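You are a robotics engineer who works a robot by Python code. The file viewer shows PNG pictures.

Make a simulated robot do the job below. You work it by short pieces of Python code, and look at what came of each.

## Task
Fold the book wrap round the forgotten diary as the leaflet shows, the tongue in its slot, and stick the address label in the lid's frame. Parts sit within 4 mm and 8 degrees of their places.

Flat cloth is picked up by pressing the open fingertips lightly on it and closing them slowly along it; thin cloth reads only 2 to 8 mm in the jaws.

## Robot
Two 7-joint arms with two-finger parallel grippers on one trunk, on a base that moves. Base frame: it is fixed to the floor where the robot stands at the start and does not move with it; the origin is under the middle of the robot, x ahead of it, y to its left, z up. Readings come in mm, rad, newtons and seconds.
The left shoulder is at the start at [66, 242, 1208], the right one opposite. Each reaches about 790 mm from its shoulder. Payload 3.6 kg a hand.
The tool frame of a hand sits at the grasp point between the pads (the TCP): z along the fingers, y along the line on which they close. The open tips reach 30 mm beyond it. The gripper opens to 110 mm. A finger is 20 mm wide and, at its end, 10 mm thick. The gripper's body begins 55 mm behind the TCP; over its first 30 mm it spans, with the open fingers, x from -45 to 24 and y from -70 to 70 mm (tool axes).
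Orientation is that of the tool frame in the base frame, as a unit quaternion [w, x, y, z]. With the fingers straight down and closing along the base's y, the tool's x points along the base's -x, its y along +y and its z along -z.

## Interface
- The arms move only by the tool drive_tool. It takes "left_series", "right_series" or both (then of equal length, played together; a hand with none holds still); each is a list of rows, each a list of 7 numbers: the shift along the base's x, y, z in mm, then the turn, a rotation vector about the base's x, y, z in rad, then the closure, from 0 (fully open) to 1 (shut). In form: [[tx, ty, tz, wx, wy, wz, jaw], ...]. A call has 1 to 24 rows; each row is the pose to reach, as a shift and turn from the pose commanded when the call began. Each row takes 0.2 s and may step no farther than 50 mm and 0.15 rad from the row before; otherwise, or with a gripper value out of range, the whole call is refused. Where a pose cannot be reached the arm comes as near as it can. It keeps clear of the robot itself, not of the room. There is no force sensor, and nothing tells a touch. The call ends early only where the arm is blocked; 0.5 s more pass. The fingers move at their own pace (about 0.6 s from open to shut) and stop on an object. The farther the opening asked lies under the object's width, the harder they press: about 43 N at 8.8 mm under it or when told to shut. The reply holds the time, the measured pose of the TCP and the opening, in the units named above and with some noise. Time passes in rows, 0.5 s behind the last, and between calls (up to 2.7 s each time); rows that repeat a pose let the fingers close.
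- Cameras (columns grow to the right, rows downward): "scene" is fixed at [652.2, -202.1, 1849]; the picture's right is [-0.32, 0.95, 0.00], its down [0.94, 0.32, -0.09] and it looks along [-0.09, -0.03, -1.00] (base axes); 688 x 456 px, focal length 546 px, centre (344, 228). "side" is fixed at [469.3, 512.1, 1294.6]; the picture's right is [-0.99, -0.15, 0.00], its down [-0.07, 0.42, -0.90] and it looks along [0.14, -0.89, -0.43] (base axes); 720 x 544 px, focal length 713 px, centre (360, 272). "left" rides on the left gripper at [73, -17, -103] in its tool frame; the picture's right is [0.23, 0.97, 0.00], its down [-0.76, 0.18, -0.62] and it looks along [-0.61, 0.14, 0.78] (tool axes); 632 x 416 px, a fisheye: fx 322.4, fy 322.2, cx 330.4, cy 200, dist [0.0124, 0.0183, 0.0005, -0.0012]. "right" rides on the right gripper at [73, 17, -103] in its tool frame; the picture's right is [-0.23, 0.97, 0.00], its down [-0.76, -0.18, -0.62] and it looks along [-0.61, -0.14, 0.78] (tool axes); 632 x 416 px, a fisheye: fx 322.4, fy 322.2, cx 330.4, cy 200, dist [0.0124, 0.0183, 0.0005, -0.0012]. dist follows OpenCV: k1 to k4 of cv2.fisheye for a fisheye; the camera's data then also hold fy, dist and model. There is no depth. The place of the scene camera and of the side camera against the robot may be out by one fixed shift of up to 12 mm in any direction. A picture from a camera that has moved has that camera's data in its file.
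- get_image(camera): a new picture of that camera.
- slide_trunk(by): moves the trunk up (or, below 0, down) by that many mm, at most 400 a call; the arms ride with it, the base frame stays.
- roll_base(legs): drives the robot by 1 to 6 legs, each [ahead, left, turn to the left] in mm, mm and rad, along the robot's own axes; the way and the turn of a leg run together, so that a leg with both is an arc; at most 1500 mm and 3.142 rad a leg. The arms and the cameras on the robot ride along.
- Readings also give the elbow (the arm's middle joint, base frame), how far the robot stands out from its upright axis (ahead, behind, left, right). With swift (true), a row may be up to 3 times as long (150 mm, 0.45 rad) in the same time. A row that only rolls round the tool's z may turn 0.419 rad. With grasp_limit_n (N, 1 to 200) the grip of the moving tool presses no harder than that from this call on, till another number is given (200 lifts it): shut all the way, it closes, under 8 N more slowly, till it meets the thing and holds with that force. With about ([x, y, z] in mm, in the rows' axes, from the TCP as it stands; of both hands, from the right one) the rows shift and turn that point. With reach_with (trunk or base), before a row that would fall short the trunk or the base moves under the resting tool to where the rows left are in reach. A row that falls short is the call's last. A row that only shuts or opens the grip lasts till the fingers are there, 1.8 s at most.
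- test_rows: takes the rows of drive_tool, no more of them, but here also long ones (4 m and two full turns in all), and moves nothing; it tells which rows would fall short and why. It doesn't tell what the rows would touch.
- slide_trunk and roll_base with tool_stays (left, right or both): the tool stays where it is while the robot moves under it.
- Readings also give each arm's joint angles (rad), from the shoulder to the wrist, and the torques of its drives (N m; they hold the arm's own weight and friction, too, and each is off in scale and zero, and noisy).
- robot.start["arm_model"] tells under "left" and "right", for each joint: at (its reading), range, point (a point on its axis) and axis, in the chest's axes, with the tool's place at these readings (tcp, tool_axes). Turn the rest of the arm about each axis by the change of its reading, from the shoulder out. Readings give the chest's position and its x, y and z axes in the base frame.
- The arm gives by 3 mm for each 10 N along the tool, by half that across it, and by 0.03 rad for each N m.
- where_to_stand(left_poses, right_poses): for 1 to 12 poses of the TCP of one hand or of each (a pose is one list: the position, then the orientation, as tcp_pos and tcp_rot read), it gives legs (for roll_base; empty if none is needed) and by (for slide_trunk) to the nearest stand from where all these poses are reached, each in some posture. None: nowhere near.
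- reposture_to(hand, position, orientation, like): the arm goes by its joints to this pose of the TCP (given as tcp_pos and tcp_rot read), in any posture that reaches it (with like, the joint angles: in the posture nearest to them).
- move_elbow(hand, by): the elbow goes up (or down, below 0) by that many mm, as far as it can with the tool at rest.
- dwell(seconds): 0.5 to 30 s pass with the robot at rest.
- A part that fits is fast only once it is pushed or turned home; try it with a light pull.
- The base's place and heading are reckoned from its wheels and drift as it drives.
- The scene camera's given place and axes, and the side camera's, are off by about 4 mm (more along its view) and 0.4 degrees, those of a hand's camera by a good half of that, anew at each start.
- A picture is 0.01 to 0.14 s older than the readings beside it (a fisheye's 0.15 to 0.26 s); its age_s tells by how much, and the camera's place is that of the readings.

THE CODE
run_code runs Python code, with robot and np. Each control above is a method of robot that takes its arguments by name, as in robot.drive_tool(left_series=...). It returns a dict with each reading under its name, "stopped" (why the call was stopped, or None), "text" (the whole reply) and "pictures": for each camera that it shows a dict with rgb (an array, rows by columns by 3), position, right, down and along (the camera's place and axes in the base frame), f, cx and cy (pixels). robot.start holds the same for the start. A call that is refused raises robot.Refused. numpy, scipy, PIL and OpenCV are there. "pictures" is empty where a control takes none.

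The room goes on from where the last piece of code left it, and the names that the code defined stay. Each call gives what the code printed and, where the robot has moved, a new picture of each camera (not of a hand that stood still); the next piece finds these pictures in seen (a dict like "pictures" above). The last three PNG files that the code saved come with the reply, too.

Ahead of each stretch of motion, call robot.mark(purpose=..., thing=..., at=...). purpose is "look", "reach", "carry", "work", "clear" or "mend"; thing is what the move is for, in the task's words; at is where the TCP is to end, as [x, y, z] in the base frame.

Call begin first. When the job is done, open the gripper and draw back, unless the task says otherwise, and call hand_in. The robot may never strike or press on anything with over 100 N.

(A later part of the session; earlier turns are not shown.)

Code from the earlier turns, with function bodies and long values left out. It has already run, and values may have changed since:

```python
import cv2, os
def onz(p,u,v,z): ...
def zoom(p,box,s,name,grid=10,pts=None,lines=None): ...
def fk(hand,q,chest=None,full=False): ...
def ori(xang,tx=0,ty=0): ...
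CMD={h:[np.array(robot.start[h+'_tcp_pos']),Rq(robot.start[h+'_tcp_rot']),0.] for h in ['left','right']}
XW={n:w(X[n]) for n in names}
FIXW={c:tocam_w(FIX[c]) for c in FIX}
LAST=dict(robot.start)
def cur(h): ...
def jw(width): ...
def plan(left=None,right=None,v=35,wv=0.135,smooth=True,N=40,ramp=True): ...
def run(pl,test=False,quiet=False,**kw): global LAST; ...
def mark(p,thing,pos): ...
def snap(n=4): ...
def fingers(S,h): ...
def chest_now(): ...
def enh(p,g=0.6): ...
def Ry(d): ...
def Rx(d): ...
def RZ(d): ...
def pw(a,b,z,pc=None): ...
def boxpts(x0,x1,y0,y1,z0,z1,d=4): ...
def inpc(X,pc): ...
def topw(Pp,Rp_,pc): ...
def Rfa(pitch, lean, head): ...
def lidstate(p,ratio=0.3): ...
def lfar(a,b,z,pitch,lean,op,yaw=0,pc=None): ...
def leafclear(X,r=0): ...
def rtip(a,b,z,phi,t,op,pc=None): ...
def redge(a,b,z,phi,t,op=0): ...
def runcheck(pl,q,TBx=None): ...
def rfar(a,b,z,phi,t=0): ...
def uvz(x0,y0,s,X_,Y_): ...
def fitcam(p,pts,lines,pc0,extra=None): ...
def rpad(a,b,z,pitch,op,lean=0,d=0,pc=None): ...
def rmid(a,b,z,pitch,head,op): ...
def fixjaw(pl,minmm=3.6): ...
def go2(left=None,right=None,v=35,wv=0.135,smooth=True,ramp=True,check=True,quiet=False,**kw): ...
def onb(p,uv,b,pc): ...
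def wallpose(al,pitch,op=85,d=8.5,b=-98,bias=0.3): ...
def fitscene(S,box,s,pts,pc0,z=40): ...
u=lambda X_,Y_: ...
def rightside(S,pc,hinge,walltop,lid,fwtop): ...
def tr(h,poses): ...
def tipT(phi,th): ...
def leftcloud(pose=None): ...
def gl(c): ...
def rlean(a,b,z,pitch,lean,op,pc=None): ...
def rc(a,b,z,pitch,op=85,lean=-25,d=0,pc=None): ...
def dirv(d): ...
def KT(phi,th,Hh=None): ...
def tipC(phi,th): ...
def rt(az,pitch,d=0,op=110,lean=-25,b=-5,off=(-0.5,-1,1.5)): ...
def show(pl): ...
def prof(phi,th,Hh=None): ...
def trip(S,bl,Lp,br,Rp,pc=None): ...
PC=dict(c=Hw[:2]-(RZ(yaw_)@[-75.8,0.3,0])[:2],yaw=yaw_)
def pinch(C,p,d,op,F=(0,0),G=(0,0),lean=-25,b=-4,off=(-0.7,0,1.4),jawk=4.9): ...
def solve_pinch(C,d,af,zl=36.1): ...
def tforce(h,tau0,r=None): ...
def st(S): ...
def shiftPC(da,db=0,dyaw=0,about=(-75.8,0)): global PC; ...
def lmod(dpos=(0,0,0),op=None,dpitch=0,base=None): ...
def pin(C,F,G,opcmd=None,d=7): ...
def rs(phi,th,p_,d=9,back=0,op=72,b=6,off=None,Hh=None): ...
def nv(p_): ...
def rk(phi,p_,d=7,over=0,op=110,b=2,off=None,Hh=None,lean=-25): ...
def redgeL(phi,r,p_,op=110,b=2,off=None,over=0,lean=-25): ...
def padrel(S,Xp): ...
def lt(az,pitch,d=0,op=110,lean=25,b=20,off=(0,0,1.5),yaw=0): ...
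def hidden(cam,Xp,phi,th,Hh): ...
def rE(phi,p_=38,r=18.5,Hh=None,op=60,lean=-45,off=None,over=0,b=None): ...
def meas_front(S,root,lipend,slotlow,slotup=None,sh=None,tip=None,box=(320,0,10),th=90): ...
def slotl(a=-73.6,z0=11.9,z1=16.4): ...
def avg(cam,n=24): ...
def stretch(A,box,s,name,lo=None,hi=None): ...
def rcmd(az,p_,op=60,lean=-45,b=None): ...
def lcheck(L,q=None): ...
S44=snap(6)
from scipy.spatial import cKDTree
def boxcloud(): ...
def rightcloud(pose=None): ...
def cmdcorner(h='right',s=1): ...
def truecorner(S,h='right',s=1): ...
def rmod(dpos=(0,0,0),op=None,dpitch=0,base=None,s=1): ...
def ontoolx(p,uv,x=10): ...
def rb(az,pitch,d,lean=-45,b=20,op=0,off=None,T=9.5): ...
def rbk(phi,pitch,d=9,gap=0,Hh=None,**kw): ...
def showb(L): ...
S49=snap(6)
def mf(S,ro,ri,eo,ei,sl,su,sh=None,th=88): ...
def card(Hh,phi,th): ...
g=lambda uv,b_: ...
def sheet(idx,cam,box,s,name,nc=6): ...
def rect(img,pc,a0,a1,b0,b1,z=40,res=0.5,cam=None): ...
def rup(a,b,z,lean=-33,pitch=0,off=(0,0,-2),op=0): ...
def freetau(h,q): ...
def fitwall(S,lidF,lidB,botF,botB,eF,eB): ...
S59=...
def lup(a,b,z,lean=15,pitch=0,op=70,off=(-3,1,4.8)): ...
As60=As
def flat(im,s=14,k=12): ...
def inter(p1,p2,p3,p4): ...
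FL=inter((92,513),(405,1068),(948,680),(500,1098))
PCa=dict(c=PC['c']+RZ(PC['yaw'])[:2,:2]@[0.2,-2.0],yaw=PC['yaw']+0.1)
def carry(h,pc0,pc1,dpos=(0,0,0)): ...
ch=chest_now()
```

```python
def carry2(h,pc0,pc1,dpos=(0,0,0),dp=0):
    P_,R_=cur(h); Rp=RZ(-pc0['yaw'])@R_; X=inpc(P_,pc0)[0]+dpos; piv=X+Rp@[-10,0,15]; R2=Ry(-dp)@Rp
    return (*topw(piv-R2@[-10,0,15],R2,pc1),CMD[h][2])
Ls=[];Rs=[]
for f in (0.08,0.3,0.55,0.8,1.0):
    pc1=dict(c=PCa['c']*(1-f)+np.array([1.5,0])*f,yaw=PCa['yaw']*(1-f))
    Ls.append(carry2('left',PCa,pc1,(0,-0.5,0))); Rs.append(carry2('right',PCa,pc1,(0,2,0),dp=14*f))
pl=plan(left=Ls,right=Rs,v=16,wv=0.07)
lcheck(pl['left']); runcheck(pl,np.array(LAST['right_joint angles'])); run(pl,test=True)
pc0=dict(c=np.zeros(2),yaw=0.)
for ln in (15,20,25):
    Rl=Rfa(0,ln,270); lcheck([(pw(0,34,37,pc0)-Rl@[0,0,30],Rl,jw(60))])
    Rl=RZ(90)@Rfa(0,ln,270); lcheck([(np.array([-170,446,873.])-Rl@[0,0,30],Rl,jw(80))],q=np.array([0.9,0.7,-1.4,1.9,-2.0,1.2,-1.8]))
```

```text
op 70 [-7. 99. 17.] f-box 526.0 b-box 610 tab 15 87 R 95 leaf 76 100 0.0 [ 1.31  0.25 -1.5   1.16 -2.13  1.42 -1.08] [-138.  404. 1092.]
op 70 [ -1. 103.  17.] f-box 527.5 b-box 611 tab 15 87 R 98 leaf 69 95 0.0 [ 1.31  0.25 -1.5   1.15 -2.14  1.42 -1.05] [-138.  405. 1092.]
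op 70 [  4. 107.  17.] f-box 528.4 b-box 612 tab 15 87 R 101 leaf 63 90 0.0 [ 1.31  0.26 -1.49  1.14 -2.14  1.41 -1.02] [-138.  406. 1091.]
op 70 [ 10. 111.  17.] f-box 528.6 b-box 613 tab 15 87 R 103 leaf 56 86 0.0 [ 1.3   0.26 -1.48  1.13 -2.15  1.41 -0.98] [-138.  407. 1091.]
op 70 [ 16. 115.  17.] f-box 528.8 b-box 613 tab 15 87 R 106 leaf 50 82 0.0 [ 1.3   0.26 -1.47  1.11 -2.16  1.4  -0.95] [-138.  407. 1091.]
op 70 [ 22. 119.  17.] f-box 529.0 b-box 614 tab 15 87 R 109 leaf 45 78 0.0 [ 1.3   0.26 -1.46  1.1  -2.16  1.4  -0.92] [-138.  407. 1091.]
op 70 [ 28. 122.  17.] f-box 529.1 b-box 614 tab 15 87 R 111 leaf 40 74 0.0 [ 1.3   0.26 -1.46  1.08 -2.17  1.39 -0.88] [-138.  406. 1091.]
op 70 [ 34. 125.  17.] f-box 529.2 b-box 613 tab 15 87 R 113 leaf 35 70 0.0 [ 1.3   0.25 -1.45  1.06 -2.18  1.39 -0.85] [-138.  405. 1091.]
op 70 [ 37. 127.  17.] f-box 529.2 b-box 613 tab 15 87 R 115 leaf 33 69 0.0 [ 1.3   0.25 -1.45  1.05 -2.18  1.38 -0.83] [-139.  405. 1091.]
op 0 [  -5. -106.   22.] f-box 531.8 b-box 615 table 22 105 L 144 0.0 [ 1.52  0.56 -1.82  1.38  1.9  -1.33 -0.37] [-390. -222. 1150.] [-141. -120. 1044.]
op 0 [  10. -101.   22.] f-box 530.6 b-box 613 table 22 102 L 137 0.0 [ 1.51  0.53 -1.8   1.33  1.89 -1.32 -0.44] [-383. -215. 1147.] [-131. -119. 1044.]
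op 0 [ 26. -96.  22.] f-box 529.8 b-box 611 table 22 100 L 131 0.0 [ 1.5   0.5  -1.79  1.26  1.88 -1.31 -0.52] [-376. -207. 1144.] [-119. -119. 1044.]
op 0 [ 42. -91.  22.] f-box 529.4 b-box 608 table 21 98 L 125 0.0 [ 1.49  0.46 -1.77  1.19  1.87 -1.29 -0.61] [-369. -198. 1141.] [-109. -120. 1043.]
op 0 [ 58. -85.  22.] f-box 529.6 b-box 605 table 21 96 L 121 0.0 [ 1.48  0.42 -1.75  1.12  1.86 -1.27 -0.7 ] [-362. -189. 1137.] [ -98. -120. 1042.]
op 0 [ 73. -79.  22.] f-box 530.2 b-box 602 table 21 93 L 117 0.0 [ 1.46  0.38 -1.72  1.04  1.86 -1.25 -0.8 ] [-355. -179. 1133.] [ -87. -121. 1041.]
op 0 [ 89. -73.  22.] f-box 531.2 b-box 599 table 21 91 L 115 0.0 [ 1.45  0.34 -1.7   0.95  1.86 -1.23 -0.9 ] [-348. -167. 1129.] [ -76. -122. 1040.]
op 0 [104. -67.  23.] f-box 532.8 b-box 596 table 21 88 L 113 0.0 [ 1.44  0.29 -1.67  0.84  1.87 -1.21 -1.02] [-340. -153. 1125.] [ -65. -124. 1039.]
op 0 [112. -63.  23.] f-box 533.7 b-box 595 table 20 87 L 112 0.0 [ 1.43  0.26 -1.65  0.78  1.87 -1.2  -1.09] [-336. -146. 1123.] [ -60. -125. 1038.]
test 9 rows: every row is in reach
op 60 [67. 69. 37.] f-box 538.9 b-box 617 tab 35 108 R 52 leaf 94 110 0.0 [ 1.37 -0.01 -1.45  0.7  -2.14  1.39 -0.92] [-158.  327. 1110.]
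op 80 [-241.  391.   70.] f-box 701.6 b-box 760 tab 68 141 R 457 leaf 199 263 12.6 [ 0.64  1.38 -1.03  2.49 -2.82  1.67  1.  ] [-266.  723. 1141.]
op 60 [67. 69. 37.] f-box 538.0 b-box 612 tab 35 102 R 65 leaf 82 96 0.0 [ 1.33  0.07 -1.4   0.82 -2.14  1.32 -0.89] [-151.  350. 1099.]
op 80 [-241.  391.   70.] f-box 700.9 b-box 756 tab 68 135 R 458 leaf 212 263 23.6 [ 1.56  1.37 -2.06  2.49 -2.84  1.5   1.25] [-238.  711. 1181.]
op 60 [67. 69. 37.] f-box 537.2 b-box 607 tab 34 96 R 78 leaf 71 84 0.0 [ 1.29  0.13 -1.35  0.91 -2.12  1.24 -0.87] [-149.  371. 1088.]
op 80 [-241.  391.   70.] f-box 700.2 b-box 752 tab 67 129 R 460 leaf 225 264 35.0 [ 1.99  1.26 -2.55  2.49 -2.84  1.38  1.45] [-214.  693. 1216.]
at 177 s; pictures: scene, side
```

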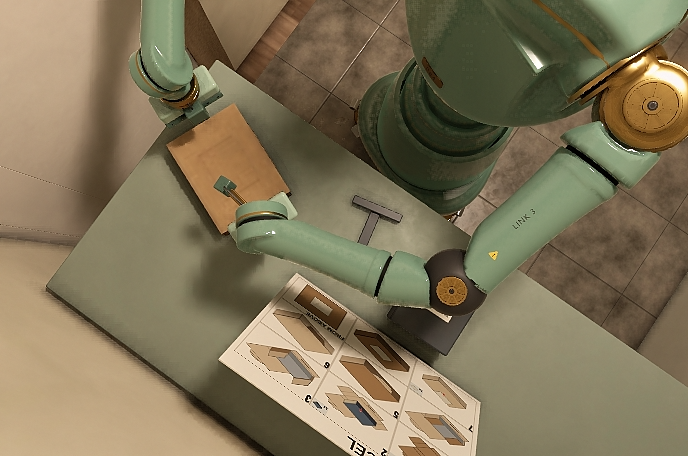

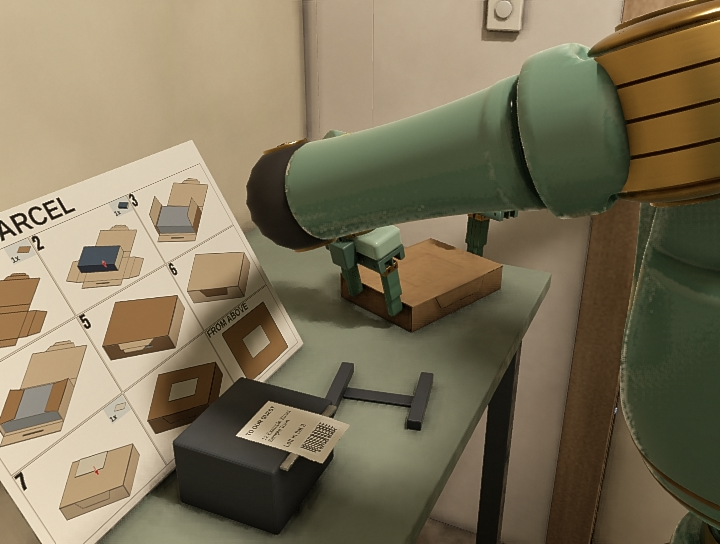

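```python
for ln in (0,4,8,11):
    print('lean',ln)
    Rl=Rfa(0,ln,270); lcheck([(pw(0,34,37,pc0)-Rl@[0,0,30],Rl,jw(60)),(pw(0,34,75,pc0)-Rl@[0,0,30],Rl,jw(60))])
    Rl=RZ(92)@Rfa(0,ln,270); lcheck([(np.array([-170,446,873.])-Rl@[0,0,30],Rl,jw(80)),(np.array([-170,446,900.])-Rl@[0,0,30],Rl,jw(80))],q=np.array([1.1,1.2,-1.5,2.2,-2.5,1.5,1.0]))
print(fk('left',np.array(LAST['left_joint angles']),ch,True)[2].round(0))
```

```text
lean 0
op 60 [67. 69. 37.] f-box 540.0 b-box 622 tab 38 123 R 16 leaf 127 154 12.0 [ 1.42 -0.32 -1.47  0.19 -2.27  1.56 -1.14] [-210.  245. 1132.]
op 60 [67. 69. 75.] f-box 577.8 b-box 660 tab 76 161 R 19 leaf 128 168 6.1 [ 1.48 -0.33 -1.37  0.19 -2.38  1.68 -1.19] [-207.  242. 1151.]
op 80 [-241.  391.   70.] f-box 701.5 b-box 761 tab 71 156 R 453 leaf 159 233 0.0 [ 1.16  1.39 -1.47  2.38 -2.43  1.62  0.94] [-247.  715. 1166.]
op 80 [-241.  391.   97.] f-box 723.6 b-box 784 tab 98 183 R 456 leaf 172 246 0.0 [ 1.22  1.41 -1.43  2.41 -2.38  1.69  0.9 ] [-250.  719. 1175.]
lean 4
op 60 [67. 69. 37.] f-box 540.6 b-box 624 tab 37 120 R 25 leaf 119 144 4.4 [ 1.42 -0.3  -1.43  0.19 -2.25  1.53 -1.16] [-206.  249. 1131.]
op 60 [67. 69. 75.] f-box 578.4 b-box 662 tab 75 158 R 28 leaf 122 156 0.0 [ 1.47 -0.23 -1.45  0.36 -2.26  1.64 -1.11] [-187.  265. 1145.]
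op 80 [-241.  391.   70.] f-box 702.0 b-box 762 tab 70 153 R 454 leaf 169 246 0.0 [ 1.15  1.4  -1.48  2.43 -2.53  1.61  1.  ] [-250.  718. 1166.]
op 80 [-241.  391.   97.] f-box 724.2 b-box 786 tab 97 180 R 456 leaf 183 259 0.0 [ 1.2   1.42 -1.44  2.47 -2.47  1.68  0.96] [-254.  721. 1175.]
lean 8
op 60 [67. 69. 37.] f-box 540.1 b-box 623 tab 37 116 R 35 leaf 112 131 0.0 [ 1.41 -0.17 -1.5   0.42 -2.14  1.48 -1.05] [-182.  280. 1124.]
op 60 [67. 69. 75.] f-box 577.8 b-box 660 tab 75 154 R 38 leaf 115 143 0.0 [ 1.48 -0.1  -1.51  0.6  -2.15  1.56 -0.98] [-164.  299. 1141.]
op 80 [-241.  391.   70.] f-box 702.2 b-box 763 tab 70 149 R 455 leaf 180 258 0.0 [ 1.13  1.41 -1.49  2.47 -2.64  1.61  1.07] [-253.  720. 1166.]
op 80 [-241.  391.   97.] f-box 724.3 b-box 786 tab 97 176 R 457 leaf 194 266 4.7 [ 1.12  1.42 -1.37  2.49 -2.56  1.69  0.99] [-256.  722. 1172.]
lean 11
op 60 [67. 69. 37.] f-box 539.6 b-box 620 tab 36 113 R 42 leaf 104 121 0.0 [ 1.39 -0.09 -1.48  0.57 -2.14  1.44 -0.98] [-168.  303. 1118.]
op 60 [67. 69. 75.] f-box 577.3 b-box 658 tab 74 151 R 45 leaf 109 134 0.0 [ 1.46 -0.03 -1.49  0.7  -2.15  1.52 -0.93] [-155.  317. 1136.]
op 80 [-241.  391.   70.] f-box 701.8 b-box 761 tab 69 146 R 456 leaf 188 263 3.2 [ 1.05  1.4  -1.44  2.49 -2.71  1.62  1.09] [-255.  720. 1162.]
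op 80 [-241.  391.   97.] f-box 723.8 b-box 784 tab 96 173 R 458 leaf 202 265 12.4 [ 1.    1.41 -1.26  2.49 -2.61  1.71  0.99] [-256.  722. 1165.]
[[-448.  397. 1207.]
 [-424.  460. 1207.]
 [-337.  455. 1174.]
 [-135.  414. 1095.]
 [ -87.  334. 1070.]
 [ -40.  146. 1038.]
 [ -45.  133.  985.]]
at 177 s; pictures: none, as the robot has not moved
```

```python
cT=np.array([-35.,8.]); yT=-4.
Ls=[];Rs=[]
for f in (0.1,0.4,0.7,1.0):
    pc1=dict(c=PCa['c']*(1-f)+cT*f,yaw=PCa['yaw']*(1-f)+yT*f)
    Ls.append(carry2('left',PCa,pc1,(0,-0.5,0))); Rs.append(carry2('right',PCa,pc1,(0,2,0),dp=6*f))
pl=plan(left=Ls,right=Rs,v=16,wv=0.07)
lcheck(pl['left'][-2:]); runcheck(dict(right=pl['right'][-2:]),np.array(LAST['right_joint angles']))
Rl=RZ(yT)@Rfa(0,3,270); lcheck([(pw(0,34,37,pc1)-Rl@[0,0,30],Rl,jw(60))])
if run(pl,test=True):
    mark('carry','parcel, back toward its first place',Ls[-1][0]); run(pl)
    PC=pc1
    S61=snap(6); st(S61)
    lid=[[pw(75,99.3,40.5),pw(75,-99.3,40.5),pw(-75,-99.3,40.5),pw(-75,99.3,40.5),pw(75,99.3,40.5)]]
    zoom(S61['scene'],(130,90,310,280),6,'/tmp/a.png',lines=lid)
    zoom(enh(S61['right']),(150,90,500,260),4,'/tmp/b.png')
    zoom(enh(S61['left']),(0,0,632,416),2,'/tmp/c.png')
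```

```text
op 70 [  5. 122.  17.] f-box 530.3 b-box 615 tab 15 87 R 118 leaf 39 88 0.0 [ 1.29  0.31 -1.47  1.22 -2.2   1.4  -0.82] [-137.  425. 1087.]
op 70 [  6. 124.  17.] f-box 530.5 b-box 615 tab 15 87 R 121 leaf 36 87 0.0 [ 1.28  0.32 -1.46  1.23 -2.21  1.4  -0.79] [-137.  427. 1087.]
op 0 [ 59. -75.  22.] f-box 528.7 b-box 607 table 21 99 L 109 0.0 [ 1.46  0.36 -1.72  1.02  1.93 -1.34 -0.79] [-351. -174. 1134.] [ -83. -115. 1043.]
op 0 [ 66. -72.  22.] f-box 528.9 b-box 606 table 21 98 L 107 0.0 [ 1.46  0.34 -1.71  0.98  1.93 -1.34 -0.84] [-347. -168. 1132.] [ -77. -114. 1043.]
op 60 [34. 65. 37.] f-box 539.3 b-box 624 tab 37 121 R 29 leaf 121 154 0.0 [ 1.42 -0.09 -1.58  0.69 -2.2   1.58 -0.94] [-168.  301. 1123.]
test 7 rows: every row is in reach
NOTE ["left joints allow a turn about the tool's z of: [2.269, -4.014]", "right joints allow a turn about the tool's z of: [4.189, -2.094]"]
t 179.0 stopped None base [139.1, -77.9, -0.65] chest [176.5, -104.1, 1209.6] out [664.0, 305.0, 387.0, 390.0]
left tcp [-38.35 120.54 854.5 ] meas-cmd [-2.33  5.77  5.42] rot(mrad) [ 14.04 -25.82  -6.16] w 70.3 elbow [-133.  434. 1093.]
    q [1.299, 0.342, -1.484, 1.278, -2.236, 1.405, -0.764] tau [15.92, -5.46, 9.11, 4.44, 0.84, -1.68, 0.1]
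right tcp [ -58.56 -103.91  854.5 ] meas-cmd [-2.68 -4.85 -0.44] rot(mrad) [-11.38  10.04  -6.44] w 0.1 elbow [-349. -169. 1132.]
    q [1.456, 0.344, -1.705, 0.977, 1.918, -1.356, -0.831] tau [24.25, -5.17, 11.0, 2.74, 2.5, 1.65, 0.04]
R near [ -12.4 -121.2   20. ] far [ -12.3 -121.2   20. ] pitch 5.5 op 0.1
L far [ 24.5 113.9  19.6] near [-45.8 114.4  19.2]
at 179 s; pictures: scene, right, left, side, a.png, b.png, c.png
```

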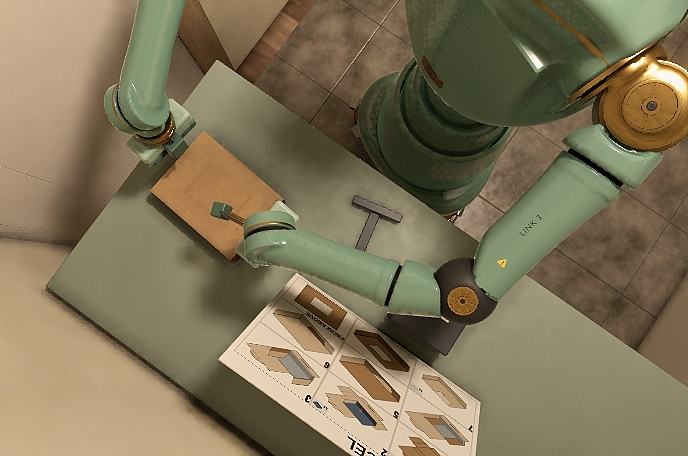

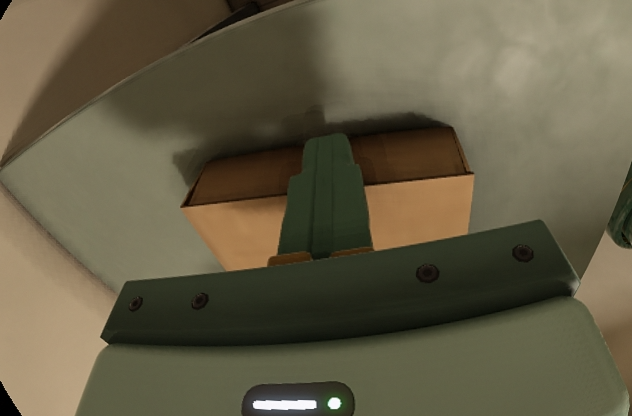

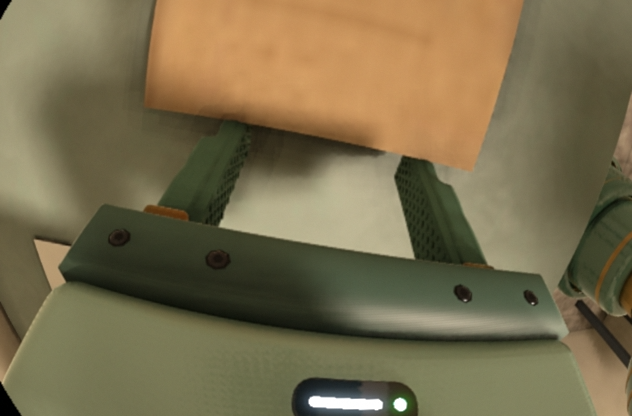

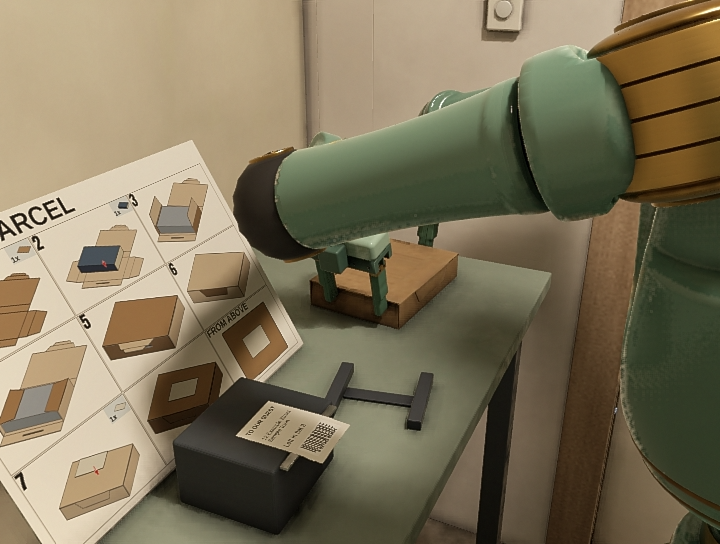

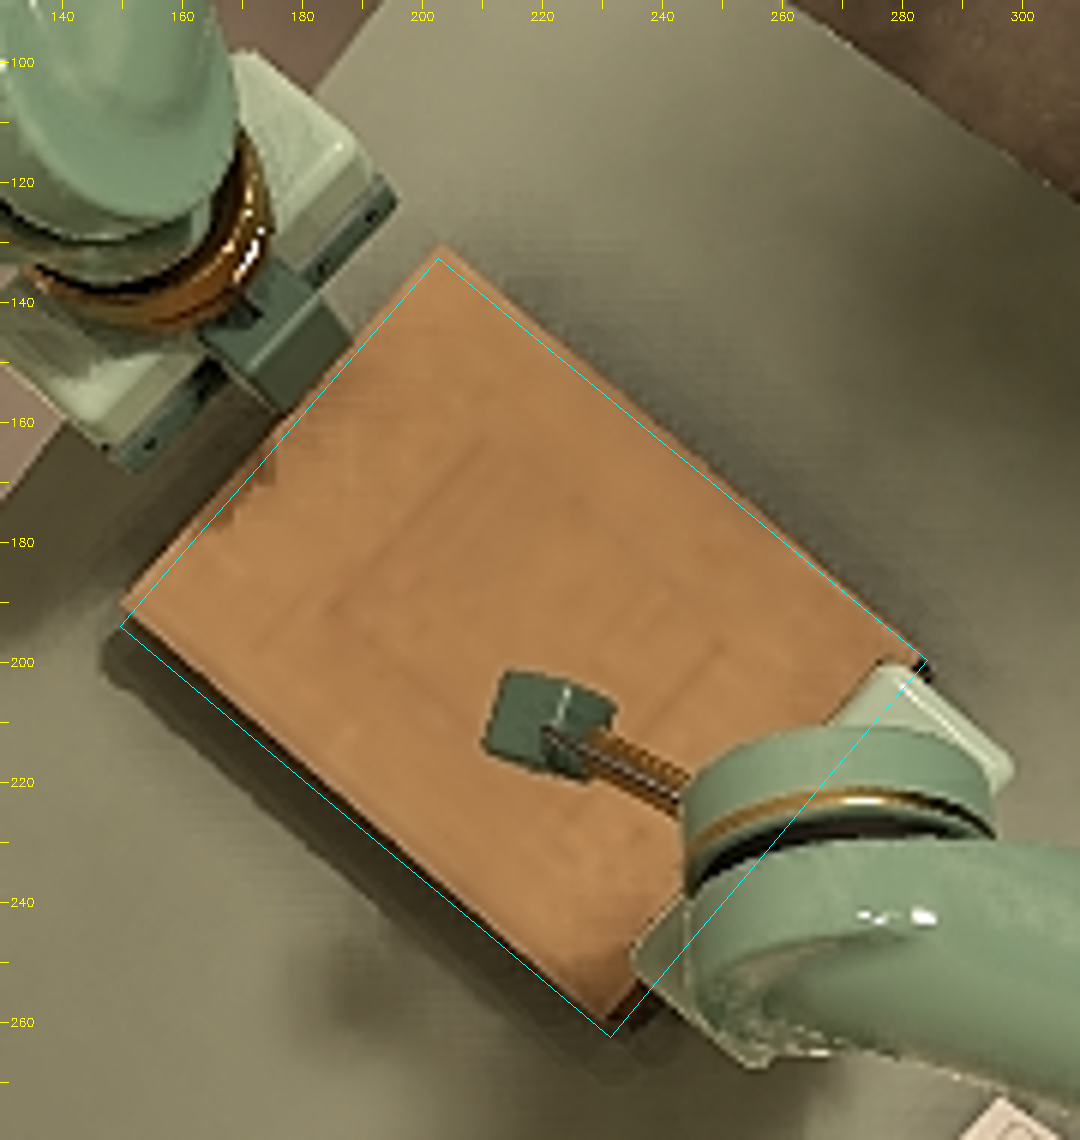

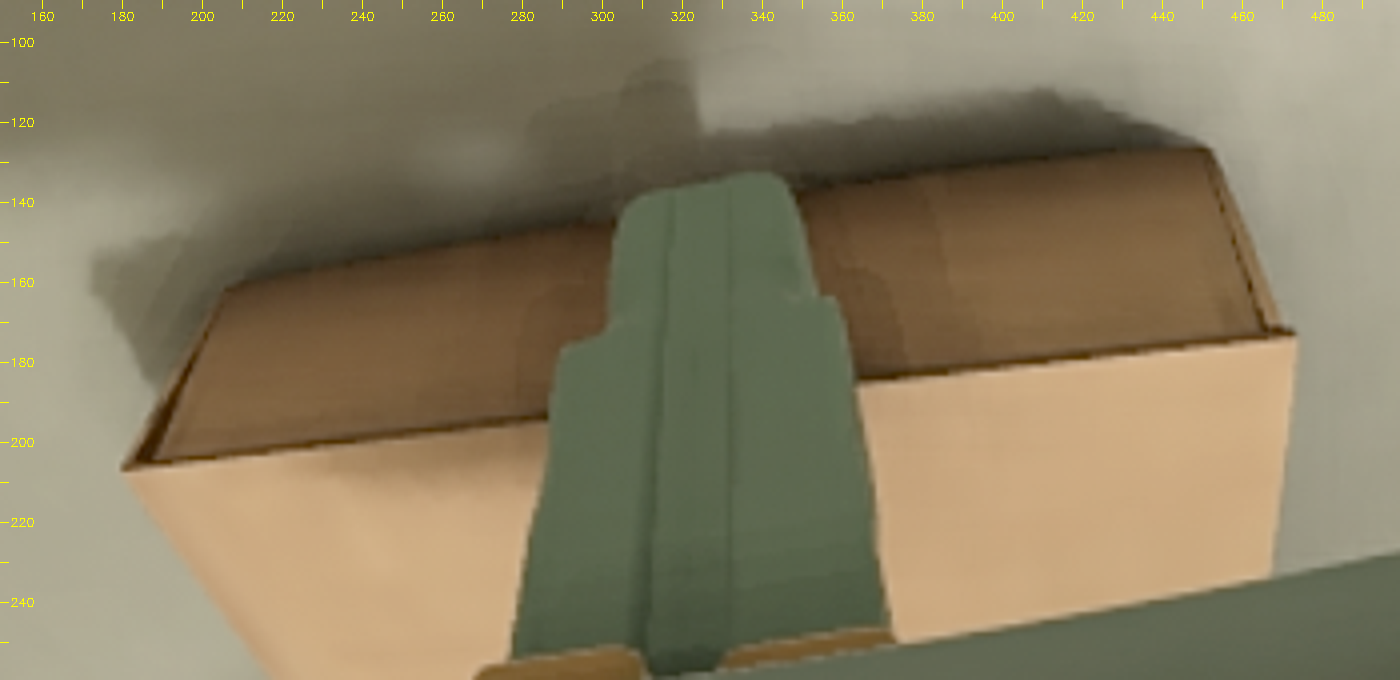

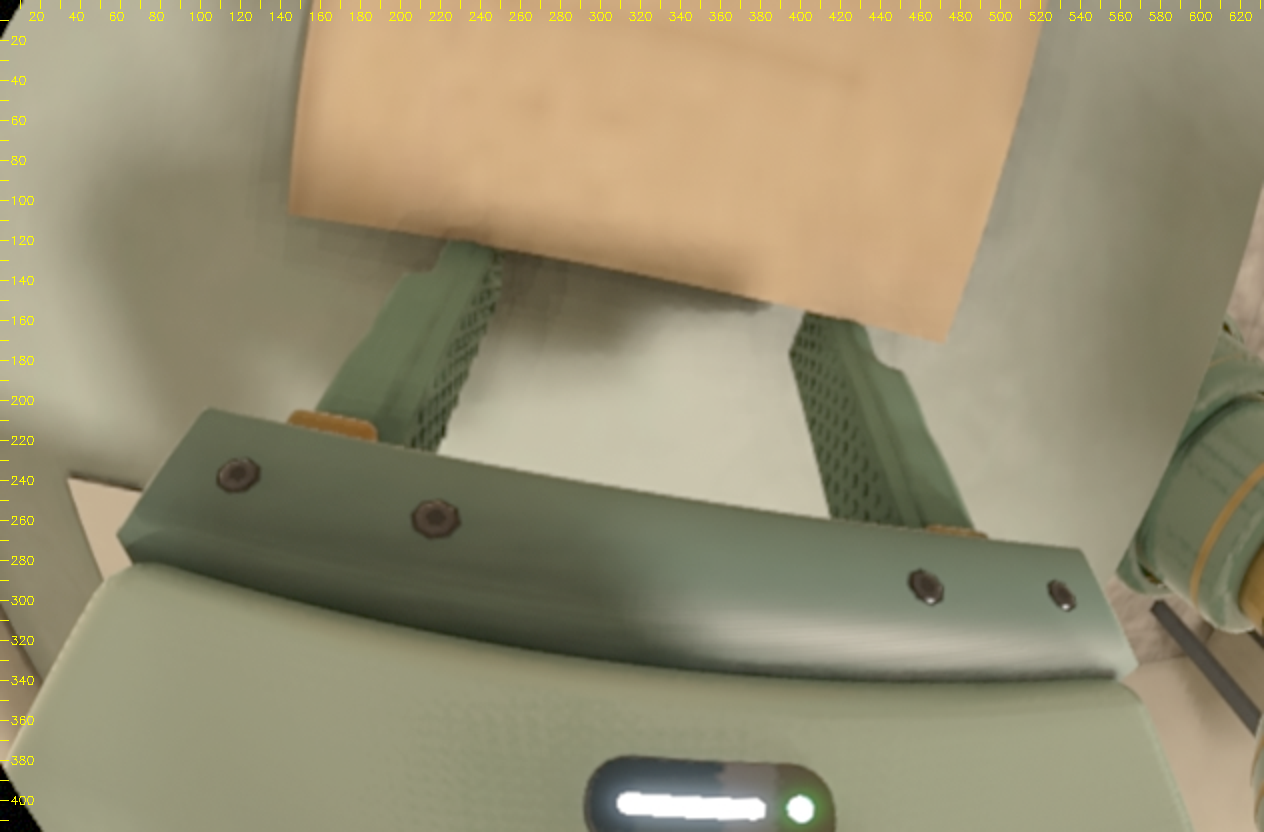

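```python
pcx,dzx=fitcam(S61['left'],[((75,99.3,40.5),(144.5,107)),((-74.8,99.3,40.5),(471.8,170.3))],[(((75,99,40.5),(75,-50,40.5)),(154,0)),(((-74.8,99,40.5),(-74.8,-50,40.5)),(522,0))],PC); print(pcx)
print('wall foot on the floor',onz(S61['scene'],641,362,0).round(0),onz(S61['scene'],688,300,0).round(0),'side cam',FIXW['side']['position'].round(0))
def ltip(u,v,z,head,lean,op,pitch=0):
    R_=RZ(head-270)@Rfa(pitch,lean,270); return (np.array([u,v,z],float)-R_@[0,0,30],R_,jw(op))
P_,R_=cur('left'); t0=P_+R_@[0,0,30]; print(t0)
keys=[(P_+RZ(PC['yaw'])@[-4,15,8],R_,jw(70)),ltip(-105,190,872,290,10,75),ltip(-165,330,905,330,5,80),ltip(-172,444,893,362,3,84)]
rr=rmod((0,-4,0))
pl=fixjaw(plan(left=keys,right=[rr]*4,v=[14,42,48,40],wv=0.145))
TB=cKDTree(inpc(np.vstack([pw(*x) for x in boxpts(-78,75,-101,101,-3,37,3)]+[boxpts(-157,-35,385,515,802,876,4)]),PC)); TR=rightcloud(); ch=chest_now()
lcheck([(P_+[0,0,5],R_,j) for P_,R_,j in pl['left']]); run(pl,test=True)
```

```text
da,db,dz,dyaw [-2.63 -1.62 -5.13 -0.07] res [-1.1  0.2  0.2 -0.2  1.  -0.1 -0. ]
{'c': array([-37.74,   6.57]), 'yaw': np.float64(-4.071879547189328)}
wall foot on the floor [-396. 1252.    0.] [-660. 1271.    0.] side cam [-425.  911. 1295.]
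[-37.18 107.07 820.11]
op 70 [-10. 104.  25.] f-box 0.4 b-box 73 tab 23 95 R 119 leaf 33 90 0.0 [ 1.3   0.35 -1.47  1.27 -2.21  1.41 -0.78] [-134.  434. 1092.]
op 70 [-14. 116.  31.] f-box 4.2 b-box 83 tab 29 102 R 130 leaf 26 95 0.0 [ 1.3   0.39 -1.47  1.34 -2.23  1.43 -0.72] [-132.  448. 1094.]
op 70 [-33. 132.  44.] f-box 17.4 b-box 98 tab 42 117 R 143 leaf 48 122 0.0 [ 1.31  0.46 -1.47  1.52 -2.32  1.49 -0.49] [-131.  469. 1098.]
op 74 [-62. 155.  62.] f-box 46.1 b-box 120 tab 61 137 R 166 leaf 86 161 0.0 [ 1.31  0.55 -1.47  1.73 -2.41  1.58 -0.25] [-130.  495. 1105.]
op 74 [-86. 181.  76.] f-box 77.5 b-box 135 tab 75 153 R 194 leaf 111 192 0.0 [ 1.32  0.62 -1.47  1.9  -2.48  1.68 -0.06] [-132.  518. 1110.]
op 74 [-102.  204.   85.] f-box 102.0 b-box 120 tab 84 162 R 222 leaf 130 211 0.0 [ 1.31  0.69 -1.46  2.02 -2.52  1.75  0.1 ] [-136.  538. 1112.]
op 74 [-120.  233.   94.] f-box 101.3 b-box 109 tab 93 172 R 257 leaf 151 221 0.0 [ 1.3   0.77 -1.44  2.14 -2.55  1.81  0.24] [-143.  562. 1116.]
op 78 [-136.  264.  101.] f-box 67.2 b-box 108 tab 101 181 R 289 leaf 170 231 0.0 [ 1.28  0.86 -1.42  2.25 -2.57  1.87  0.37] [-152.  589. 1120.]
op 78 [-148.  295.  106.] f-box 42.0 b-box 113 tab 106 187 R 313 leaf 180 244 0.0 [ 1.26  0.95 -1.39  2.33 -2.58  1.9   0.49] [-164.  614. 1125.]
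op 78 [-154.  324.  107.] f-box 33.1 b-box 117 tab 107 189 R 337 leaf 181 260 0.0 [ 1.23  1.04 -1.37  2.38 -2.57  1.91  0.59] [-180.  640. 1130.]
op 78 [-159.  355.  106.] f-box 32.8 b-box 117 tab 106 189 R 365 leaf 181 263 0.0 [ 1.18  1.15 -1.33  2.43 -2.55  1.88  0.69] [-200.  668. 1138.]
op 84 [-163.  384.  104.] f-box 31.2 b-box 116 tab 104 187 R 392 leaf 182 262 0.0 [ 1.14  1.26 -1.31  2.45 -2.52  1.82  0.79] [-222.  692. 1149.]
op 84 [-166.  412.   99.] f-box 26.6 b-box 112 tab 99 182 R 420 leaf 182 259 0.0 [ 1.09  1.36 -1.3   2.46 -2.49  1.75  0.89] [-243.  712. 1162.]
op 84 [-167.  425.   95.] f-box 22.8 b-box 108 tab 95 179 R 434 leaf 181 257 0.0 [ 1.07  1.41 -1.3   2.46 -2.48  1.71  0.94] [-254.  720. 1168.]
test 14 rows: every row is in reach
at 179 s; pictures: scene, side
```

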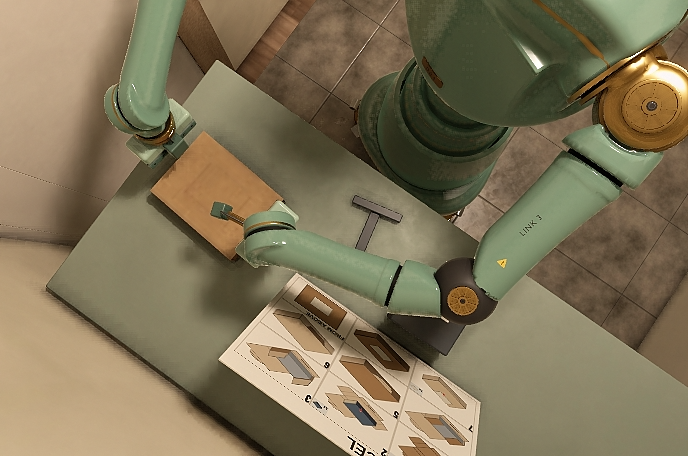

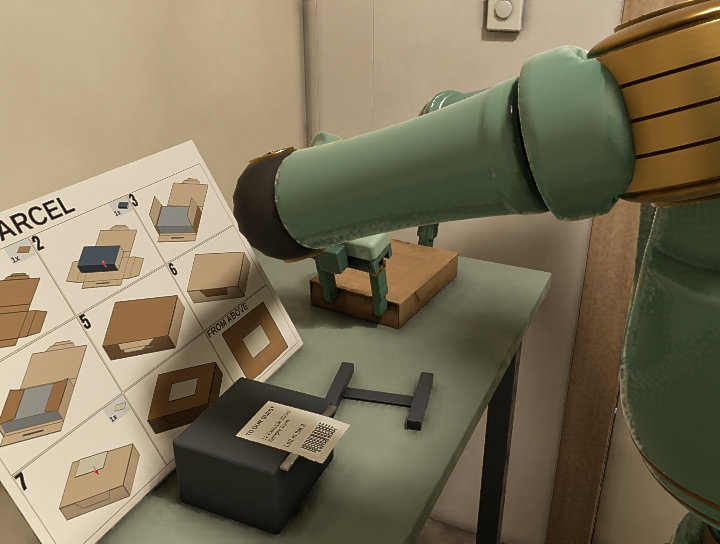

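```python
keys[0]=(P_+RZ(PC['yaw'])@[-7,13,9],RZ(PC['yaw'])@Rx(2)@RZ(-PC['yaw'])@R_,jw(70)) if False else (cur('left')[0]+RZ(PC['yaw'])@[-7,13,9],cur('left')[1],jw(70))
mark('reach','address label',keys[-1][0])
go2(left=keys,right=[rr]*4,v=[14,42,48,40],wv=0.145)
S62=snap(6)
lab=[[XW[k] for k in ['lNR','lNL','lFL','lFR','lNR']]]
zoom(enh(S62['left']),(0,0,632,416),2,'/tmp/a.png',lines=lab)
As62=avg('scene',32); stretch(As62,(135,115,300,275),7,'/tmp/b.png')
Asd62=avg('side',16); stretch(Asd62,(290,225,480,340),7,'/tmp/c.png')
```

```text
test 14 rows: every row is in reach
NOTE ["left joints allow a turn about the tool's z of: [4.014, -2.094]", "right joints allow a turn about the tool's z of: [4.189, -2.094]"]
t 182.2 stopped None base [139.0, -78.0, -0.65] chest [176.5, -104.1, 1209.6] out [665.0, 305.0, 610.0, 388.0]
left tcp [-174.15  445.62  929.  ] meas-cmd [-0.58  1.68  6.04] rot(mrad) [ 24.64   3.92 -12.29] w 84.0 elbow [-253.  721. 1167.]
    q [1.087, 1.405, -1.316, 2.454, -2.489, 1.738, 0.918] tau [6.45, 4.24, 6.06, 2.68, -0.09, -0.01, -0.11]
right tcp [ -57.17 -101.21  854.3 ] meas-cmd [-1.01  1.84 -0.64] rot(mrad) [ 0.65  2.74 -3.28] w 0.1 elbow [-348. -167. 1129.]
    q [1.45, 0.34, -1.696, 0.965, 1.923, -1.351, -0.846] tau [24.52, -0.85, 8.46, 0.75, 0.54, 0.35, 0.08]
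at 182 s; pictures: scene, left, side, a.png, b.png, c.png
```

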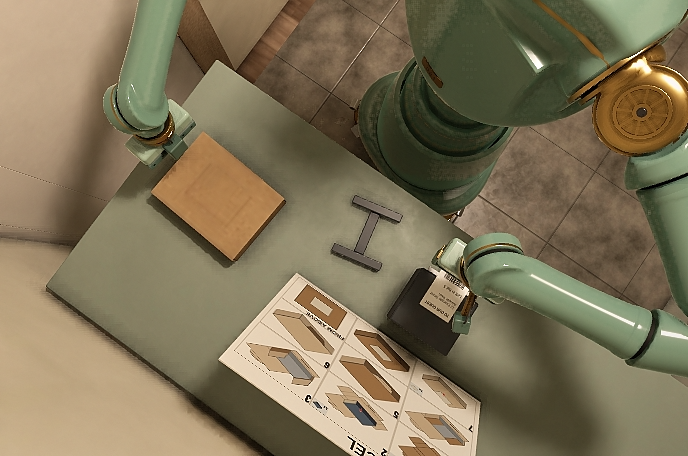

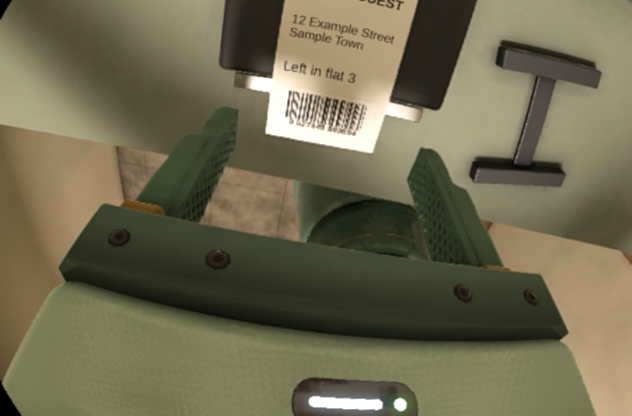

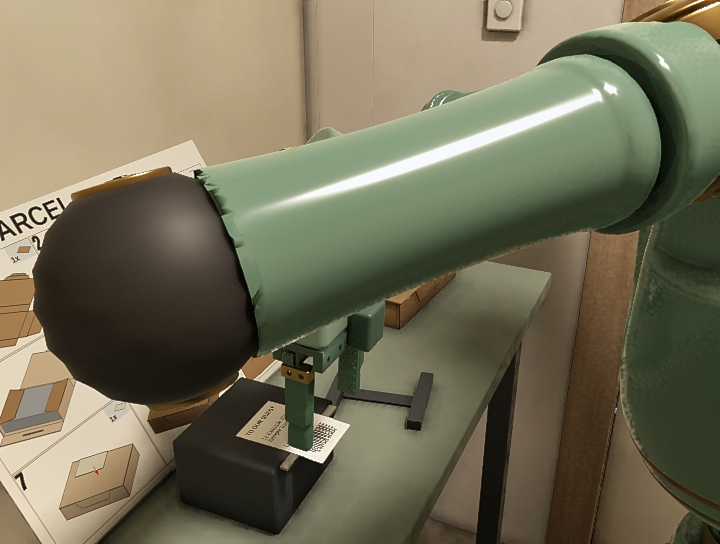

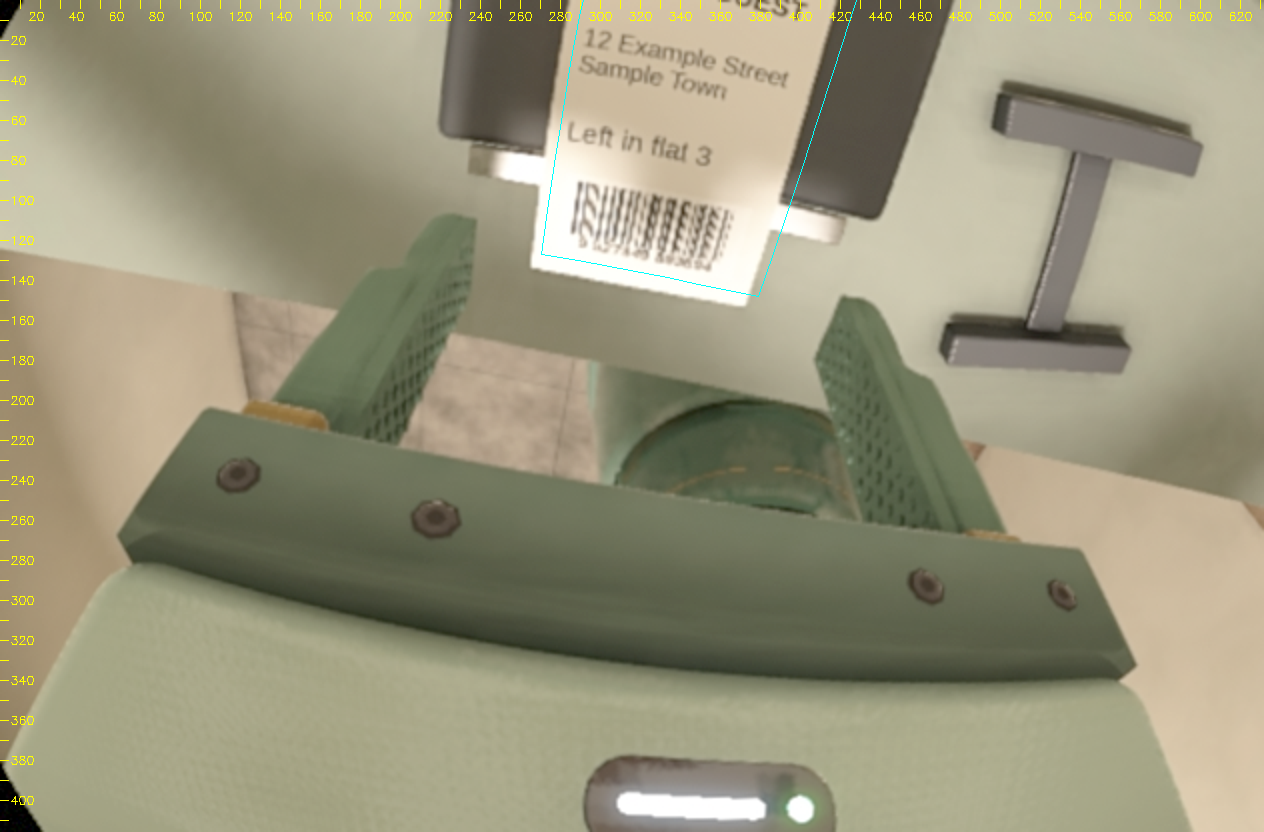

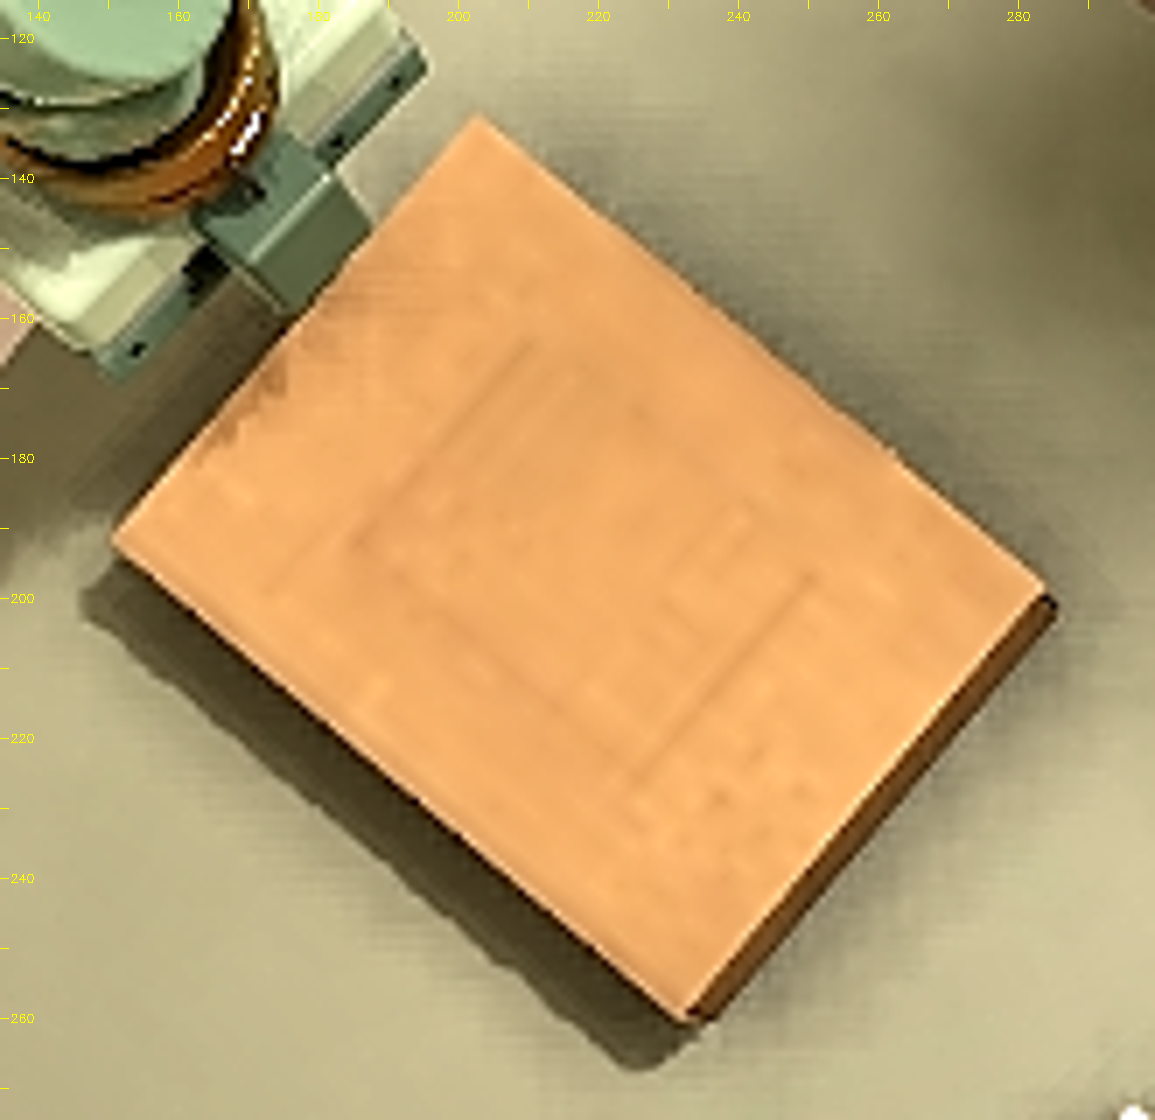

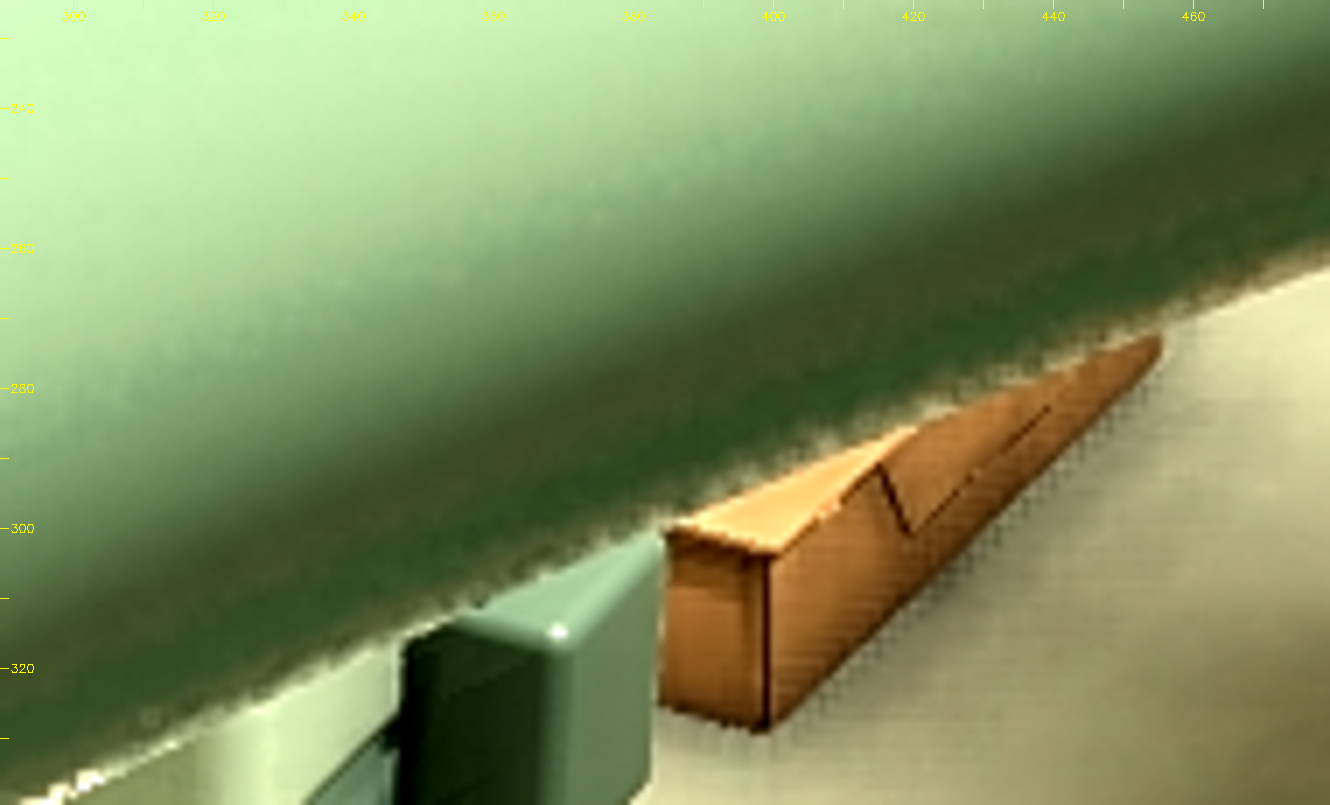

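```python
A62=avg('left',24); stretch(A62,(225,60,435,165),6.5,'/tmp/a.png',lo=60,hi=255)
q_=dict(S62['side']); q_['rgb']=avg('side',16).astype('uint8')
zoom(q_,(270,395,365,475),13,'/tmp/b.png',lines=fingers(S62,'left'))
p=S62['left']; P_,R_=p['hp']; print('tip centre',(P_+R_@[0,0,30]).round(1),'axes',R_.round(3))
for z in (868,871,874):
    a_,b_=onz(p,265,133.5,z),onz(p,372.7,152.3,z); print(z,a_.round(1),b_.round(1),'width %.1f'%np.linalg.norm(a_-b_),'plate',onz(p,234.5,87,z).round(1),onz(p,419,122,z).round(1),'far',onz(p,280.5,0,z).round(1),onz(p,418.5,0,z).round(1))
```

```text
tip centre [-172.7  445.9  898.7] axes [[ 1.    0.02  0.05]
 [ 0.02 -1.    0.03]
 [ 0.05 -0.03 -1.  ]]
868 [-188.8  478.8  868. ] [-185.   416.9  868. ] width 61.9 plate [-165.3  499.5  868. ] [-159.9  397.9  868. ] far [-116.   484.1  868. ] [-98.2 420.4 868. ]
871 [-187.3  478.4  871. ] [-183.6  417.7  871. ] width 60.8 plate [-164.2  498.8  871. ] [-158.9  399.   871. ] far [-115.8  483.7  871. ] [-98.4 421.1 871. ]
874 [-185.9  478.   874. ] [-182.3  418.5  874. ] width 59.7 plate [-163.2  498.1  874. ] [-158.   400.1  874. ] far [-115.7  483.2  874. ] [-98.6 421.8 874. ]
at 182 s; pictures: a.png, b.png
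```

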